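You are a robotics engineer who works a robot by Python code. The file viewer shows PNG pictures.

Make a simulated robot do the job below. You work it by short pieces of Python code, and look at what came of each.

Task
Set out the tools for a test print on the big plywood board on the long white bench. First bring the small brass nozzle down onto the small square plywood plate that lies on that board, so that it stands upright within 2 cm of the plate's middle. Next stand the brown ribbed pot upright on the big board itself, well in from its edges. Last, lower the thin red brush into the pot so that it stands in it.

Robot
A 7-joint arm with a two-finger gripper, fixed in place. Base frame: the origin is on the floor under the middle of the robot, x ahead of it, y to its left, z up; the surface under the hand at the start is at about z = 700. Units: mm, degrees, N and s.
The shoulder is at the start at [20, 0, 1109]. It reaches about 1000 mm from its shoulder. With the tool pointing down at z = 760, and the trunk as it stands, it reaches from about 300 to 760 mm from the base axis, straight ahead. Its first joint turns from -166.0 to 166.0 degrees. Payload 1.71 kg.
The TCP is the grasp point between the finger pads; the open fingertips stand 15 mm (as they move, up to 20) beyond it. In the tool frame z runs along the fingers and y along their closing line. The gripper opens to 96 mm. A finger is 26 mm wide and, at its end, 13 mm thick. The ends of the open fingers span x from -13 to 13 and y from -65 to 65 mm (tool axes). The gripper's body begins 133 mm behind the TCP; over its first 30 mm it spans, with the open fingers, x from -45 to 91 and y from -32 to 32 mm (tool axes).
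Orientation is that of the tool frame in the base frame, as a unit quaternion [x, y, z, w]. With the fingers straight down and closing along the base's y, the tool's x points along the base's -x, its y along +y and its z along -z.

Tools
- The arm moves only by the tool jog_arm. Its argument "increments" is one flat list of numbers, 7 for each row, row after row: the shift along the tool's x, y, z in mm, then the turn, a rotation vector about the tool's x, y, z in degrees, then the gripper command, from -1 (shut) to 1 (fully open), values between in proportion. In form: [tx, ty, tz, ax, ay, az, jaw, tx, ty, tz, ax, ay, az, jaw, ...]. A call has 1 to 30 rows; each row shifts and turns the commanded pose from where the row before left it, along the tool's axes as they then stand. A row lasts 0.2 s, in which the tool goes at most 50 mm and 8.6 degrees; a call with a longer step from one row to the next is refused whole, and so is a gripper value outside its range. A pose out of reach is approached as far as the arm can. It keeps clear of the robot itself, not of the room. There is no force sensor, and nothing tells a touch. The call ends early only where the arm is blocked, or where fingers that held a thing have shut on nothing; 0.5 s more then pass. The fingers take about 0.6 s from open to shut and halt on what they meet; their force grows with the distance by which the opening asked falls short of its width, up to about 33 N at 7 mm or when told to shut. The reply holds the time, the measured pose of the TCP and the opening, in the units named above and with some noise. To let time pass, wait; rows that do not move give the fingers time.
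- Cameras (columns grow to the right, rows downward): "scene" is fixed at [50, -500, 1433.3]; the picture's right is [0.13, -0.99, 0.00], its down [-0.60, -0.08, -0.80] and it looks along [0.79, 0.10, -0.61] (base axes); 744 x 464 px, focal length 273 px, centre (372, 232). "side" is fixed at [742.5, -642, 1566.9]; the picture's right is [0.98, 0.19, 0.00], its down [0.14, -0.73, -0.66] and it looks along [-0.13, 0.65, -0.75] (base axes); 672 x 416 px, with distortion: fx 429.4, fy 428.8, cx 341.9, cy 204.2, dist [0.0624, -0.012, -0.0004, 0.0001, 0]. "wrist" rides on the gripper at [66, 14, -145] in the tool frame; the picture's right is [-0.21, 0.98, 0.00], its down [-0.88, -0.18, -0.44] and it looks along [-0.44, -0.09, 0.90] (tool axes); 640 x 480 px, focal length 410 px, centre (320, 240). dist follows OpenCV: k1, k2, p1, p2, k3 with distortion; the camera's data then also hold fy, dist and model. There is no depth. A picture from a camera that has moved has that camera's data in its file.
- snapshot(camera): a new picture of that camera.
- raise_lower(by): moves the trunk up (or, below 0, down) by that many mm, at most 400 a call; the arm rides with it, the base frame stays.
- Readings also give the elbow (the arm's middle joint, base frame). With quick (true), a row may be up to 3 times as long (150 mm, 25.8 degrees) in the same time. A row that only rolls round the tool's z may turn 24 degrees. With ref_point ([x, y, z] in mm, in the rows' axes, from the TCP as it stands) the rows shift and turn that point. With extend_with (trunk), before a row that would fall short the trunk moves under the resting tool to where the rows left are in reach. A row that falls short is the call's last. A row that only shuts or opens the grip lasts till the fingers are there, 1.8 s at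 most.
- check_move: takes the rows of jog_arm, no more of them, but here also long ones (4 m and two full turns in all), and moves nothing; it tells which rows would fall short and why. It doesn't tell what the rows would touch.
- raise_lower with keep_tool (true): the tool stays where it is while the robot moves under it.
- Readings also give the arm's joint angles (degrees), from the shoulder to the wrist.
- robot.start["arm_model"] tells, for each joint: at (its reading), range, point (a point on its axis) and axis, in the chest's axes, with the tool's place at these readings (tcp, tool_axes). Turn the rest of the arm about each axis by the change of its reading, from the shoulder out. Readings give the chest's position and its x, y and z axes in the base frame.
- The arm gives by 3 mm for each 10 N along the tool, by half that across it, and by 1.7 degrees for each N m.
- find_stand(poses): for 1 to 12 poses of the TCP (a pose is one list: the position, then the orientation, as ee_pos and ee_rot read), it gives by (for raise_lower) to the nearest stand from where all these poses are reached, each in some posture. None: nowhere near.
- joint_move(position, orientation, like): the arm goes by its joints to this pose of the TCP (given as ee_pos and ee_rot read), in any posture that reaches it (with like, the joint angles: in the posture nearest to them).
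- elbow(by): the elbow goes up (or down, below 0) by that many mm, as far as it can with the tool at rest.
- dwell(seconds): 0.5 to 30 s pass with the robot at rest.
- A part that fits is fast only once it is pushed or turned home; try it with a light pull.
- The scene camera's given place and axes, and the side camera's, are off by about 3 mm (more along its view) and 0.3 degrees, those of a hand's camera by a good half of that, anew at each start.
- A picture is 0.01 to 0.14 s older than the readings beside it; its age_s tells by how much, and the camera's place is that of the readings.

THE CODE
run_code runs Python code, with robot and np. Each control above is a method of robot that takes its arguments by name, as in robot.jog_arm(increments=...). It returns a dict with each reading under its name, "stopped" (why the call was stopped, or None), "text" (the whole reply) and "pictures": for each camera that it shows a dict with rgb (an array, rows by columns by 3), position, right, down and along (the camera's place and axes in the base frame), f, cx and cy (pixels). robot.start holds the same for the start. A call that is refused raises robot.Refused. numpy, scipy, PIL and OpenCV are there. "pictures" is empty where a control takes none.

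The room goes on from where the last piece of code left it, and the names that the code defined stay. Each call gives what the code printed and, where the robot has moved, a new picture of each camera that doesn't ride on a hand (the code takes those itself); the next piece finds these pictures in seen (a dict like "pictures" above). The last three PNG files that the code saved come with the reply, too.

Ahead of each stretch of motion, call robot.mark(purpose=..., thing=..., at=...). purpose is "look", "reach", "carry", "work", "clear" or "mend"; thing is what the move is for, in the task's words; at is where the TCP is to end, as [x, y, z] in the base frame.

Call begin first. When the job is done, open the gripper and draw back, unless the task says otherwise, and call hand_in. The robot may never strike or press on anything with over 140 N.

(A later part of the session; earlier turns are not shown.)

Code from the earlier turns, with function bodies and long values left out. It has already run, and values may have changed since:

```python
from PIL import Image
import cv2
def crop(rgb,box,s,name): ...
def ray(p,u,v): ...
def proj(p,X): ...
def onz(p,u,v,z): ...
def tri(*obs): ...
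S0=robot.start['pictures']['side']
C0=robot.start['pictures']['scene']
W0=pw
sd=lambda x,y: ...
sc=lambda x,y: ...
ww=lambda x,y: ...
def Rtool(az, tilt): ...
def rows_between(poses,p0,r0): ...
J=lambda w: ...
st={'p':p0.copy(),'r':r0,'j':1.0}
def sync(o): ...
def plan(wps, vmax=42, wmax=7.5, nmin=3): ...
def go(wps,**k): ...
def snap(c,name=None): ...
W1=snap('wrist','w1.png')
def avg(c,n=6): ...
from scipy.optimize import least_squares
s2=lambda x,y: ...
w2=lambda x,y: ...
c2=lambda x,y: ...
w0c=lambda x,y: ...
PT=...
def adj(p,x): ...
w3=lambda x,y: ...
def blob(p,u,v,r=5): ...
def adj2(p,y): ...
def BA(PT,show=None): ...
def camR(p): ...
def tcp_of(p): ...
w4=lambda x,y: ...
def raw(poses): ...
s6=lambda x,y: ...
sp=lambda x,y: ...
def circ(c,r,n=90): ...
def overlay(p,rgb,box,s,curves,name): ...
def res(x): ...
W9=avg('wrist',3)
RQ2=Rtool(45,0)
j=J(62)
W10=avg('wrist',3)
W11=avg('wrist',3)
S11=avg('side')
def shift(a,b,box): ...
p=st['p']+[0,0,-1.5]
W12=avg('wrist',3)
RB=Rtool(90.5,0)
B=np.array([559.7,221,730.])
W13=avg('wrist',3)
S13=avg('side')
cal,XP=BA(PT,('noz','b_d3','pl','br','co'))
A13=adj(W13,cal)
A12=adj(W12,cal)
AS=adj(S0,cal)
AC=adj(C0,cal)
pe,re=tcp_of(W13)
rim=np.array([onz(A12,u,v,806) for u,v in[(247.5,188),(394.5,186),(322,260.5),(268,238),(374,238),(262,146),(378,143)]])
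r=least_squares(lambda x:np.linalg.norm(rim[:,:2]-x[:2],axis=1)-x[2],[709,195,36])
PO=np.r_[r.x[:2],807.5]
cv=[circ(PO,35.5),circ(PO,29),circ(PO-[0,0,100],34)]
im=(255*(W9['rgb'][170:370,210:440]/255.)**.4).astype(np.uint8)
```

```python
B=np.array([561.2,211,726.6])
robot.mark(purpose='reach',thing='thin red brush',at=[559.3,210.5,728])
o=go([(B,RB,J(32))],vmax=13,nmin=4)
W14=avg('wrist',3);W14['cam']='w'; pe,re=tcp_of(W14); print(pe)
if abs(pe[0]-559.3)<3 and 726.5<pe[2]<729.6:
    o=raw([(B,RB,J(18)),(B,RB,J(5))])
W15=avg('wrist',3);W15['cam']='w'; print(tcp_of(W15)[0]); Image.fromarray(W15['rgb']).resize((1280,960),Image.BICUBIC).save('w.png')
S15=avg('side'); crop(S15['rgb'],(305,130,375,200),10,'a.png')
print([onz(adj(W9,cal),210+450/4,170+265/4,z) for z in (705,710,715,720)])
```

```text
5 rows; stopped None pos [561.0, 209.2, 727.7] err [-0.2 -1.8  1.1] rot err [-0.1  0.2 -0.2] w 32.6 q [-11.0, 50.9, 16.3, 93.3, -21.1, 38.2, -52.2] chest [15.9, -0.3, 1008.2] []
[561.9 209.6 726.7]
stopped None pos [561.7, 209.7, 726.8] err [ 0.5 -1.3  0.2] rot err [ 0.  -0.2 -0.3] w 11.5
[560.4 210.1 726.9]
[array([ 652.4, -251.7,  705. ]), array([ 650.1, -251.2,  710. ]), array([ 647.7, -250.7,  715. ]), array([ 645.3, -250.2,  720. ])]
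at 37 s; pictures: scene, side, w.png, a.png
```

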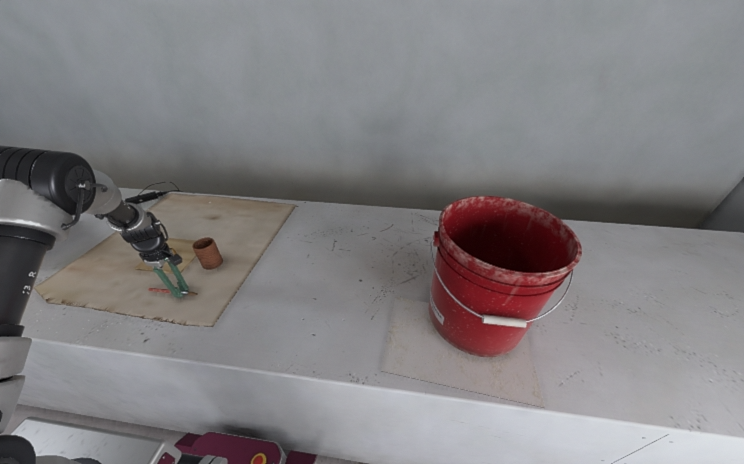

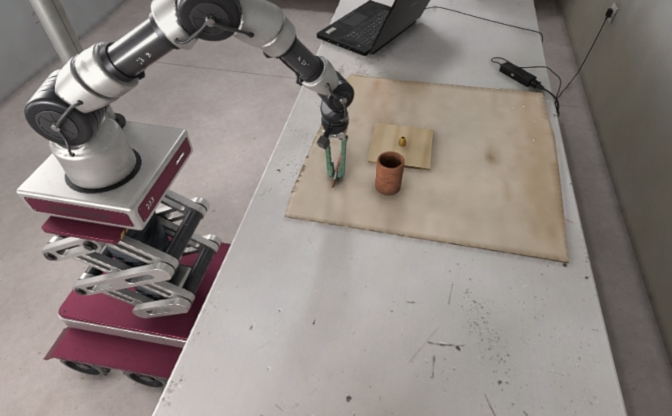

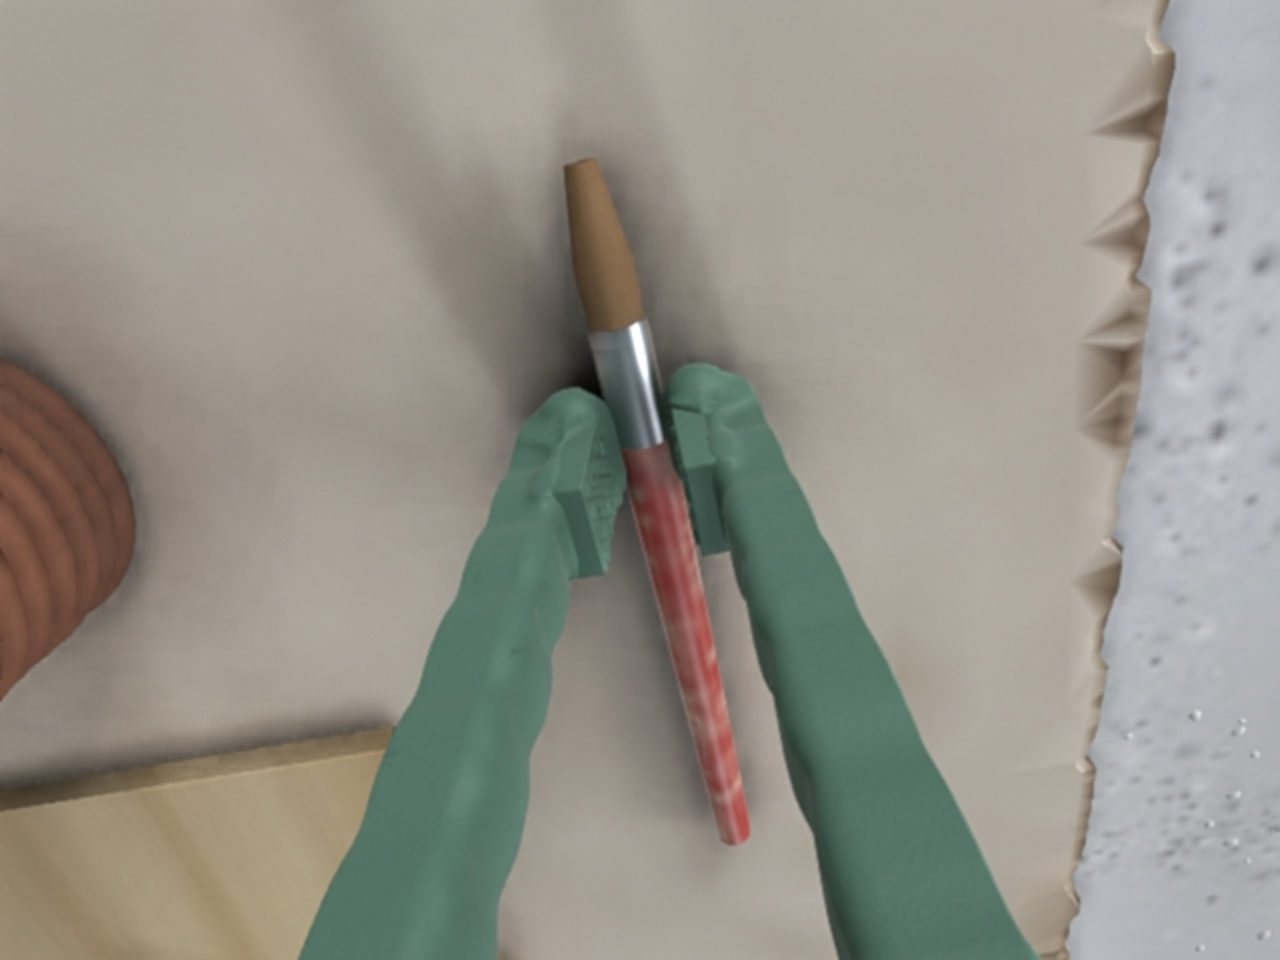

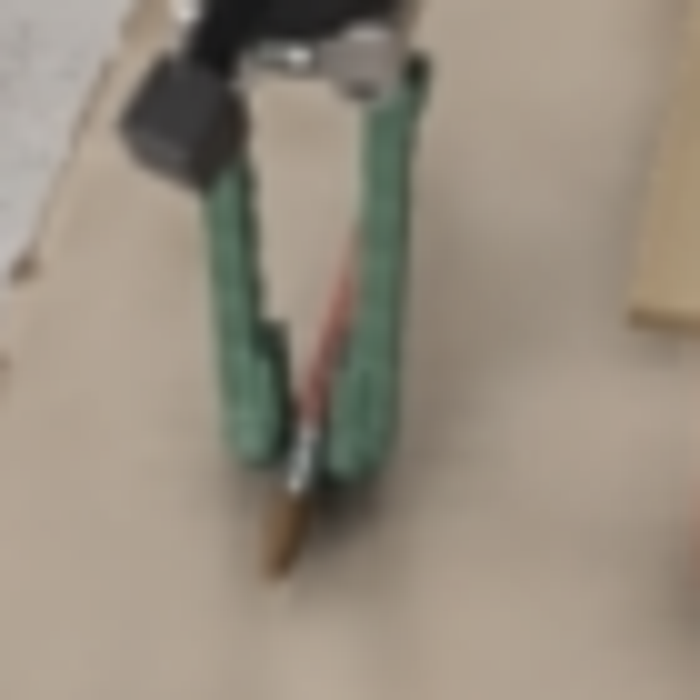

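```python
j=J(5); E=np.array([-120,0,14.3]); Tp=np.array([56,0,14.3])
RF=Rtool(122,-68); f=RF.apply([0,0,1]); f[2]=0; f/=np.linalg.norm(f)
above=PO+3*f+[0,0,20]-RF.apply(E); final=np.r_[PO[:2],719.5]-18.5*f-RF.apply(E)
print(f,above,final)
wps=[(B+[0,0,40],RB,j),([585,207,865],Rtool(98,-20),j),([675,178,952],Rtool(114,-54),j),(above+[2,0,-1.5],RF,j)]
poses,rows=plan(wps,vmax=38,wmax=7)
cl=[]
for p,r,_ in poses:
    pts=p+r.apply(np.linspace(E,Tp,20)); cl.append(np.hypot(np.clip(np.linalg.norm(pts[:,:2]-PO[:2],axis=1)-37,0,None),np.clip(pts[:,2]-808,0,None)).min())
print(np.array(cl),np.array([(p+r.apply(E))[2] for p,r,_ in poses]))
if min(cl)>14:
    robot.mark(purpose='carry',thing='thin red brush',at=final.tolist())
    o=go(wps,vmax=38,wmax=7)
    W16=avg('wrist',3);W16['cam']='w'; pe,re=tcp_of(W16); print(pe)
    br=pe+re.apply(np.linspace(E,Tp,8)); cv=[circ(PO,35.5),circ(PO,29),br]
    overlay(adj(W16,cal),W16['rgb'],(0,0,640,480),2,cv,'w.png')
    S16=avg('side');C16=avg('scene'); overlay(AS,S16['rgb'],(340,70,460,210),6,cv,'a.png'); overlay(AC,C16['rgb'],(140,170,250,280),8,cv,'c.png')
```

```text
[ 0.5 -0.8  0. ] [726.6 164.6 944.1] [715.2 182.8 836.1]
[109.9 109.9 105.6  97.5  96.2  97.2  97.   91.9  79.3  59.1  37.7  27.1
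  20.8  18. ] [724.4 750.6 773.6 794.4 809.6 820.7 832.2 841.9 848.1 848.5 842.7 835.1
 828.8 826. ]
14 rows; stopped None pos [728.0, 163.2, 943.0] err [-0.6 -1.4  0.4] rot err [-0.1  0.  -0.1] w 10.6 q [-36.2, 58.3, -7.0, 62.7, -65.8, 76.5, -61.2] chest [16.0, -0.3, 1008.2] []
[727.6 162.  941.7]
at 40 s; pictures: scene, side, w.png, a.png, c.png
```

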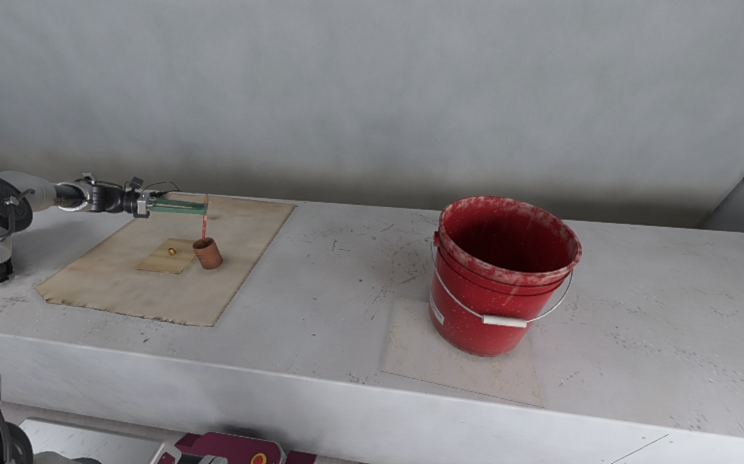

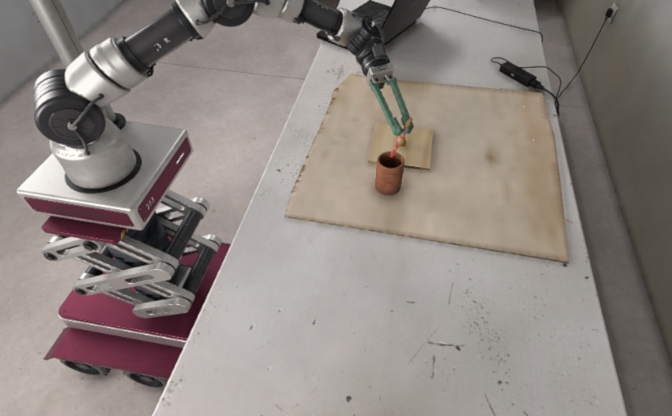

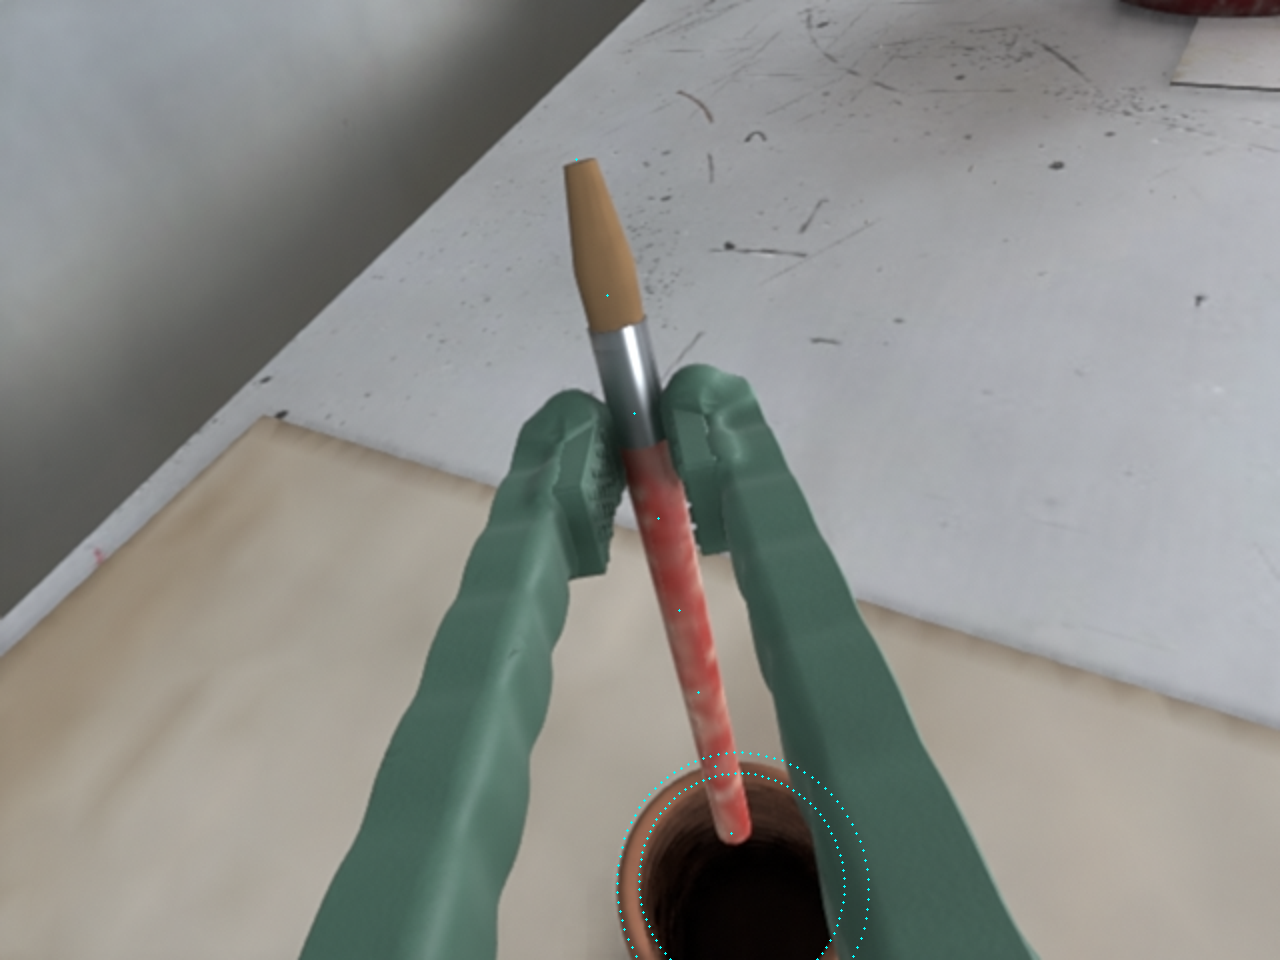

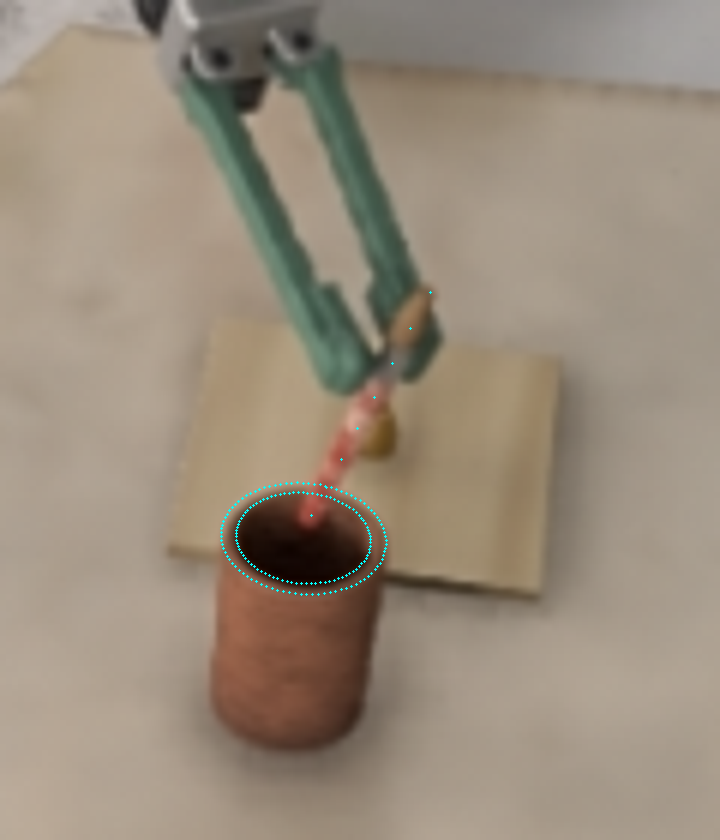

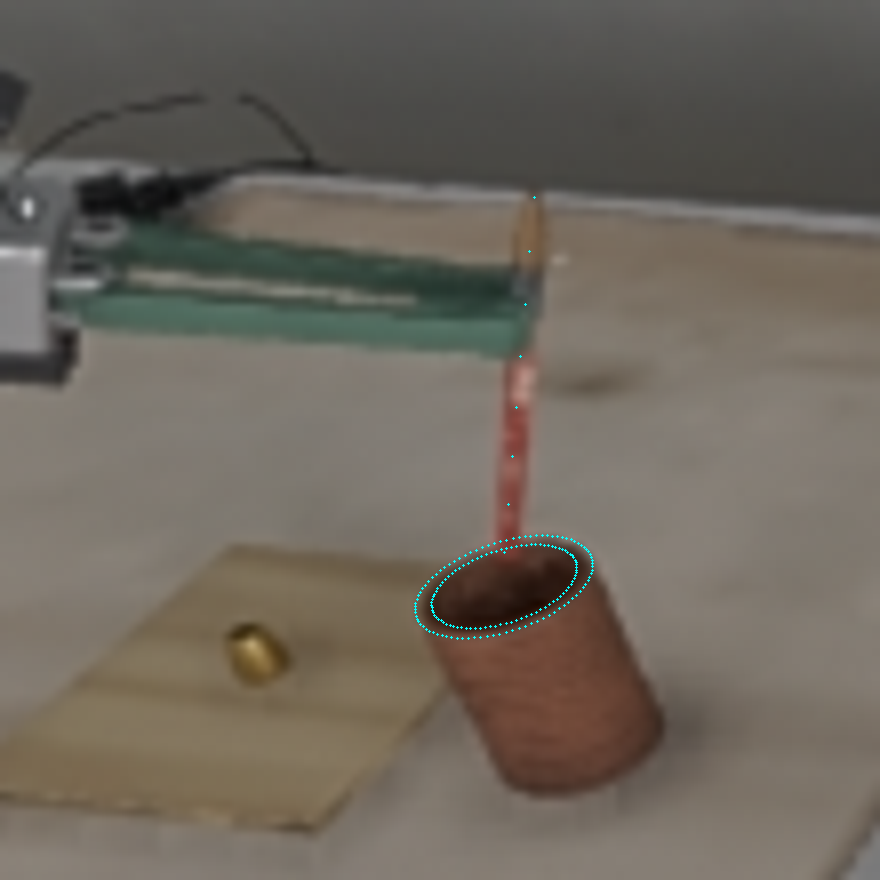

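```python
F=final+[.8,1.6,-.5]
robot.mark(purpose='carry',thing='thin red brush',at=final.tolist())
o=go([(F,RF,j)],vmax=18)
W17=avg('wrist',3);W17['cam']='w'; pe,re=tcp_of(W17); print(pe,pe+re.apply(E))
br=pe+re.apply(np.linspace(E,Tp,8)); cv=[circ(PO,35.5,30),br]
overlay(adj(W17,cal),(255*(W17['rgb']/255.)**.6).astype(np.uint8),(160,40,520,480),3,cv,'w.png')
S17=avg('side');C17=avg('scene'); overlay(AS,S17['rgb'],(340,90,460,210),6,cv,'a.png'); overlay(AC,C17['rgb'],(140,190,250,280),8,cv,'c.png')
print(shift(W16,W17,(275,70,330,170)))
```

```text
9 rows; stopped None pos [715.3, 182.2, 837.6] err [-0.7 -2.2  2. ] rot err [-0.   0.1  0.1] w 10.6 q [-38.2, 67.9, -7.4, 61.2, -65.4, 74.8, -53.0] chest [16.0, -0.4, 1008.2] []
[715.8 181.4 837.5] [699.  208.2 720.9]
[0.07999999821186066, 0.07000000029802322]
at 43 s; pictures: scene, side, w.png, a.png, c.png
```

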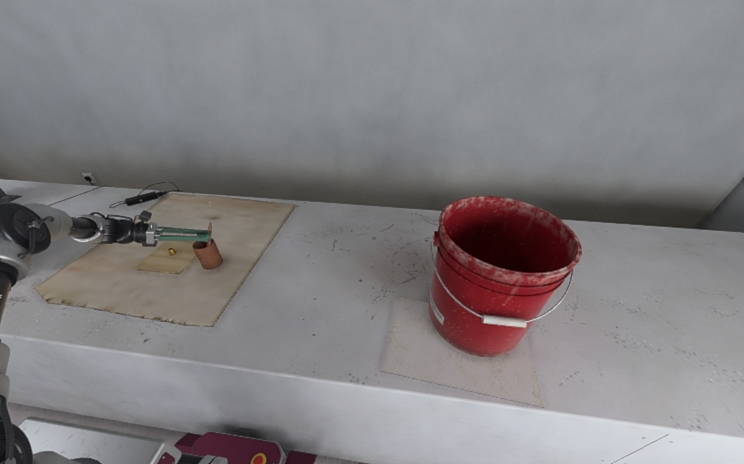

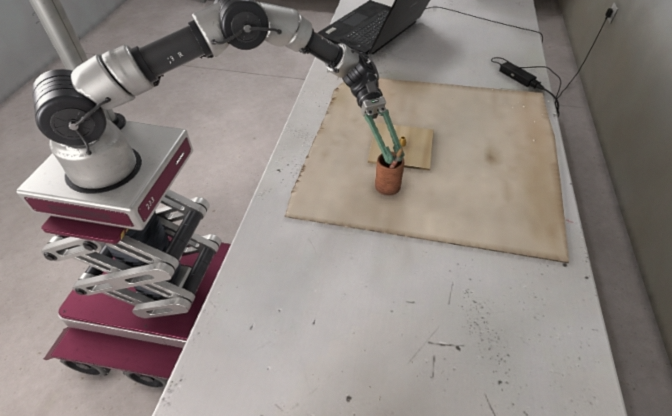

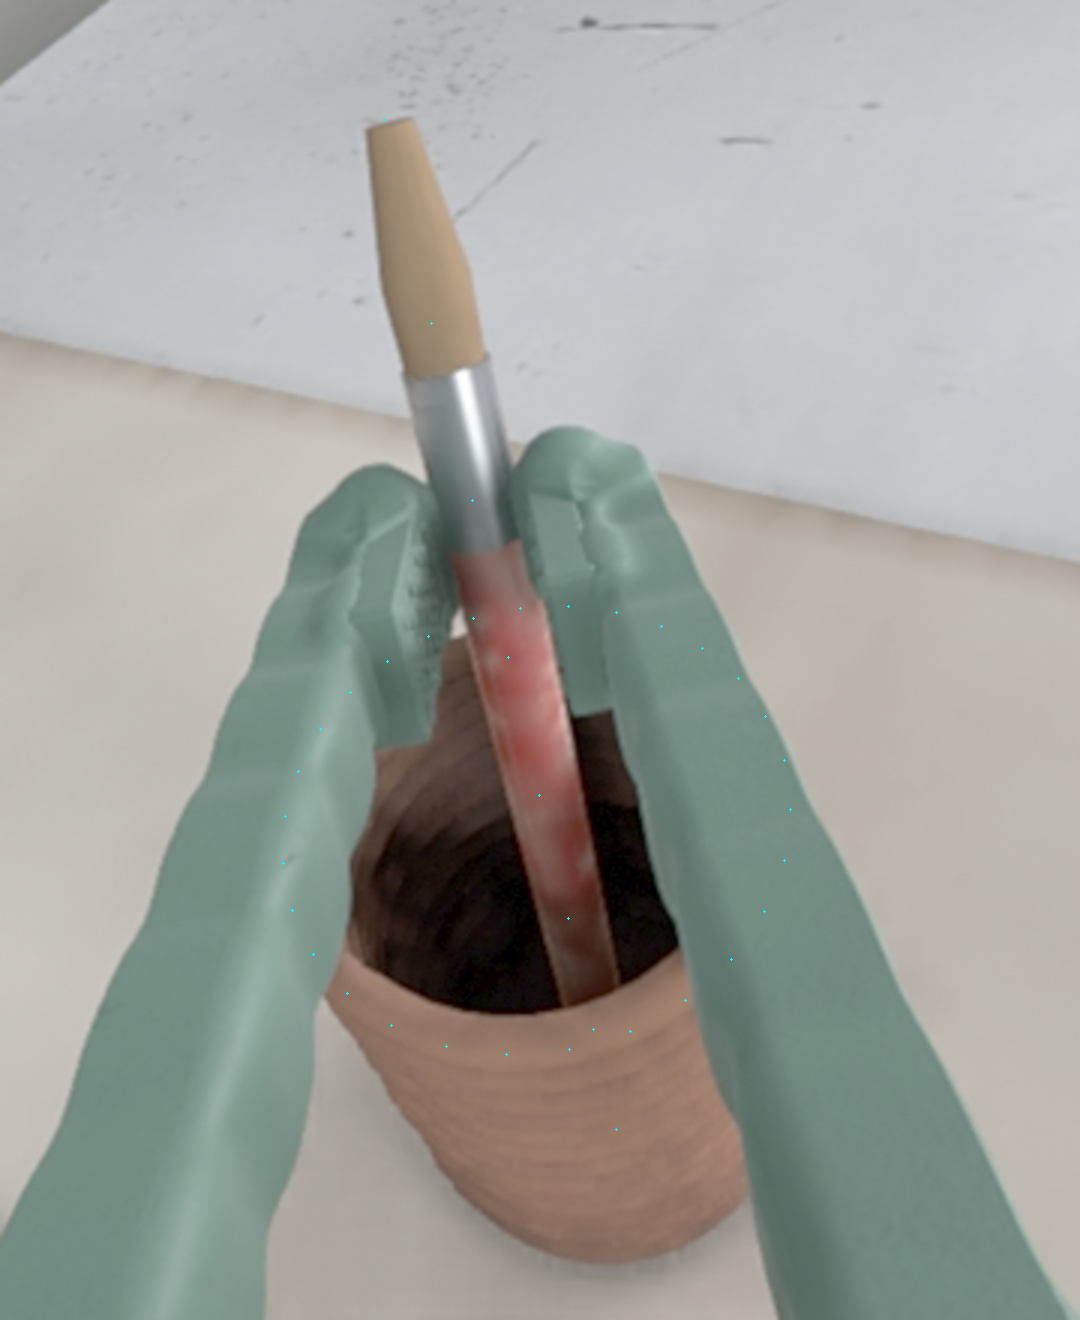

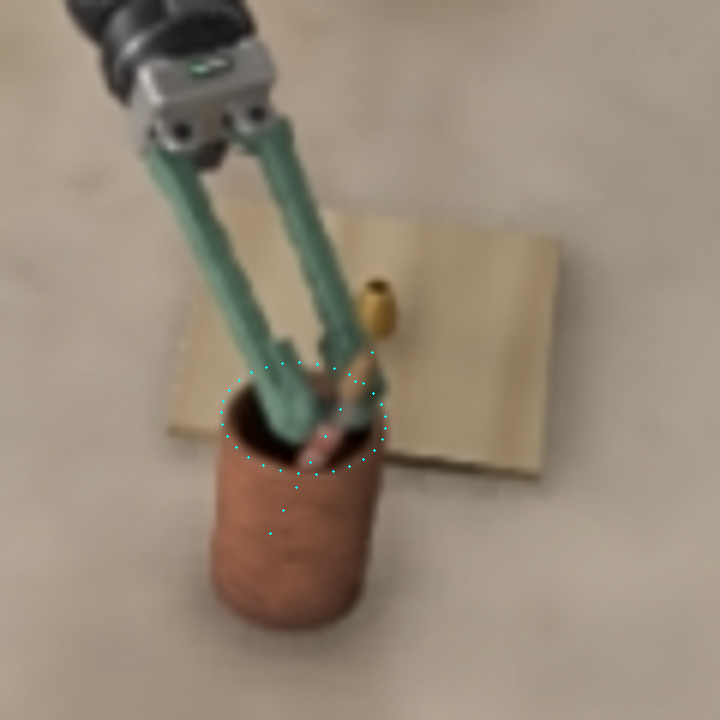

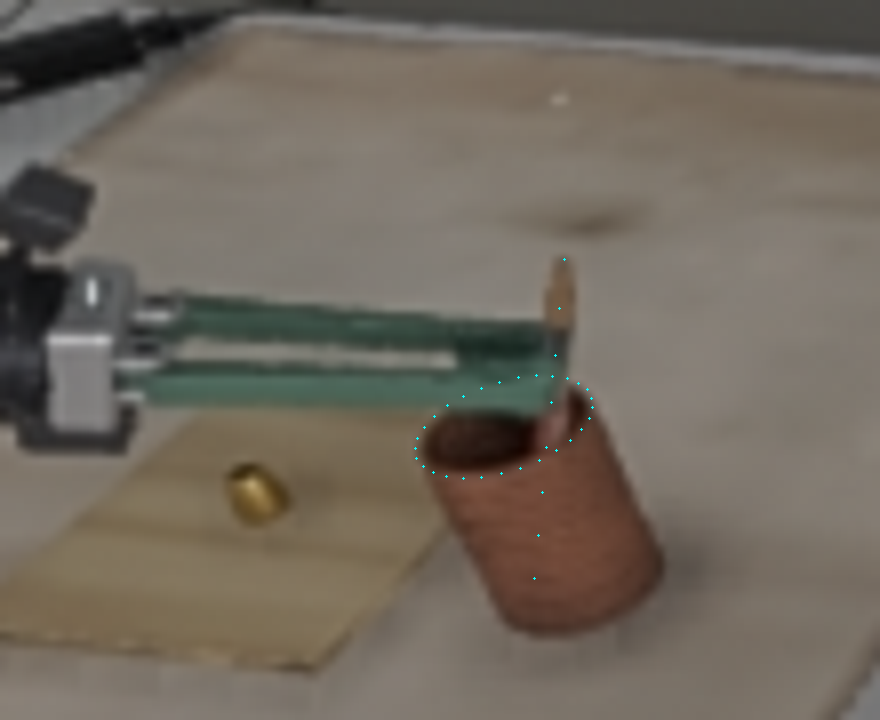

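```python
zF=RF.apply([0,0,1]); p=F+[0,0,-3.5]
back=p-110*zF+[0,0,70]
robot.mark(purpose='clear',thing='thin red brush',at=back.tolist())
pre=[(F+[0,0,-2],RF,j),(p,RF,j),(p,RF,J(18)),(p,RF,J(36))]
keep=dict(st); st['p']=p; st['j']=J(36)
poses,_=plan([(p-40*zF+[0,0,8],RF,J(60)),(back,RF,1)],vmax=28); st.update(keep)
c=robot.check_move(increments=rows_between(pre+poses,st['p'],st['r']))['text']; print(c)
if 'every row' in c: o=raw(pre+poses)
W18=avg('wrist',3);W18['cam']='w'; Image.fromarray(W18['rgb']).save('w.png')
S18=avg('side');C18=avg('scene')
PC=(XP['pl_nr']+XP['pl_fl'])/2
overlay(AS,S18['rgb'],(340,90,460,210),7,[circ(PC,20,24)],'a.png'); crop(C18['rgb'],(130,190,250,285),8,'c.png')
nz=tri((adj(W10,cal),1077/2,729/2),(AS,340+504/8,90+381/8),(AC,140+241/8,190+470/8)); print(nz,PC,np.linalg.norm(nz[0][:2]-PC[:2]))
```

```text
every row is in reach
stopped None pos [660.6, 270.3, 942.7] err [-1.4 -0.6 -0.6] rot err [ 0.1  0.2 -0.2] w 93.8
(array([730.4, 370.6, 741.5]), array([0.9, 0.8, 1.1])) [729.4 370.  714.4] 1.1668280839768883
at 46 s; pictures: scene, side, w.png, a.png, c.png
```

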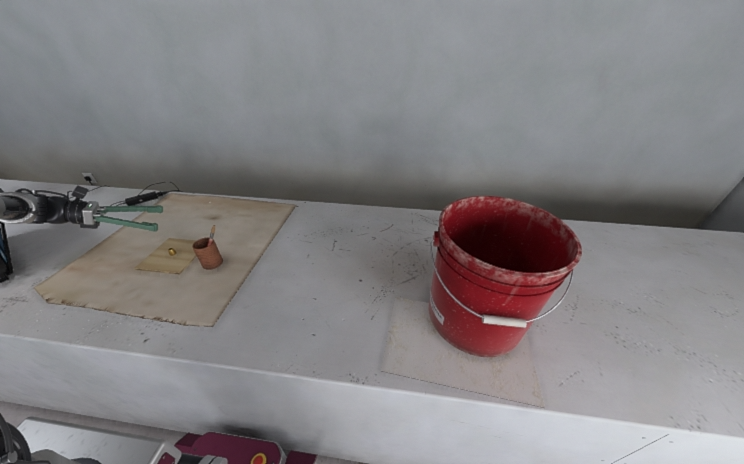

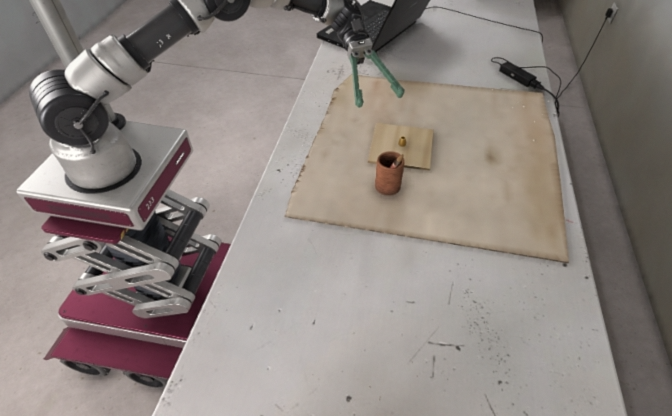

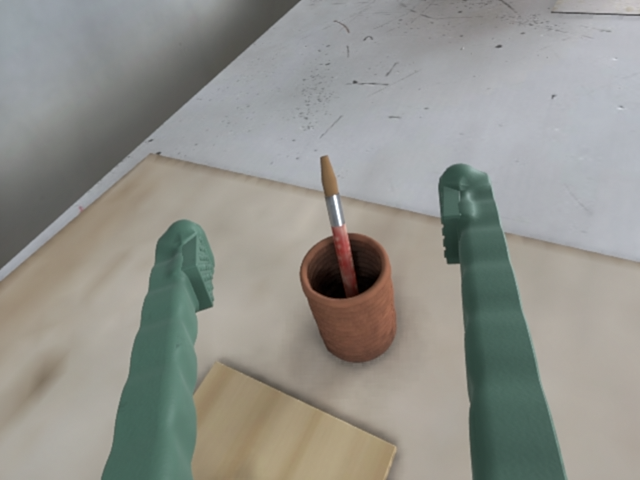

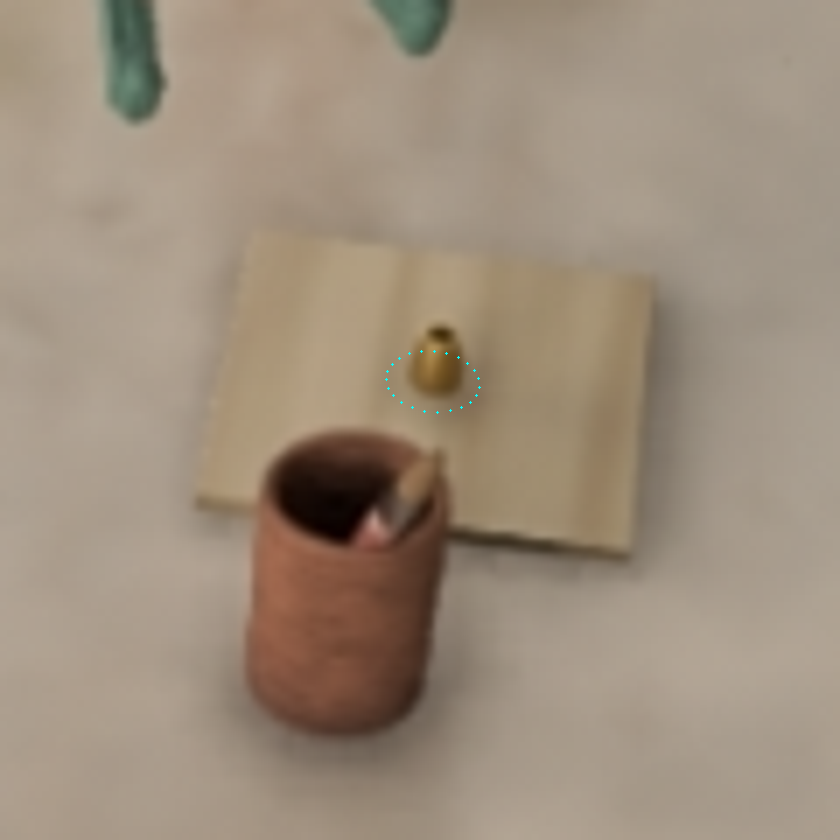

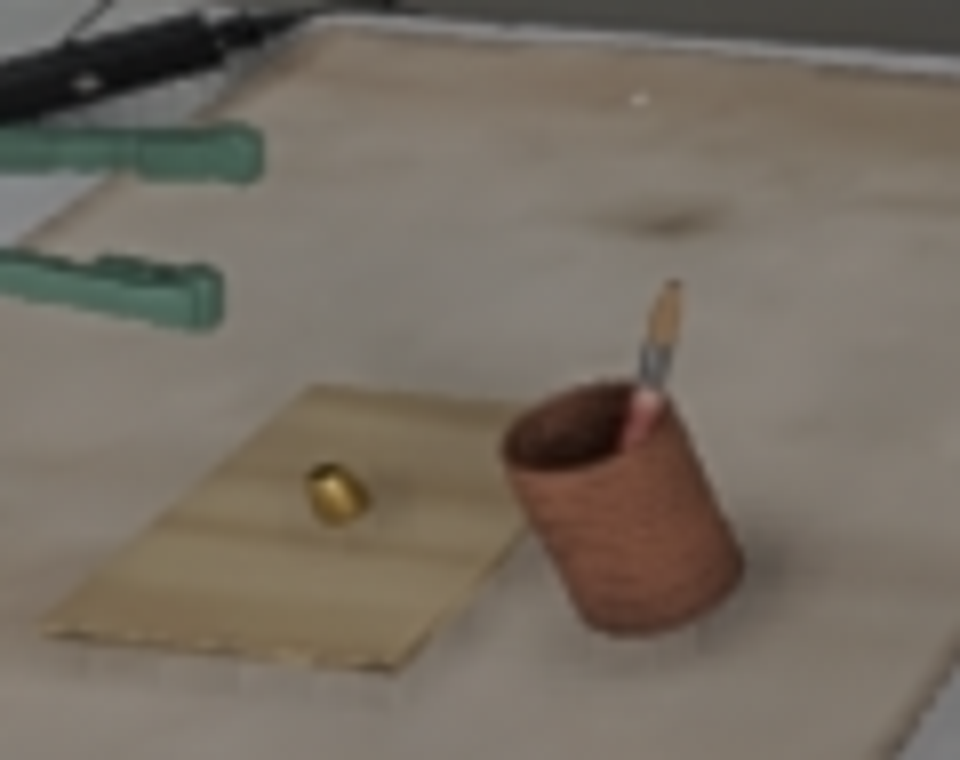

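Request:
hand_in()

```text
Handed in.
```

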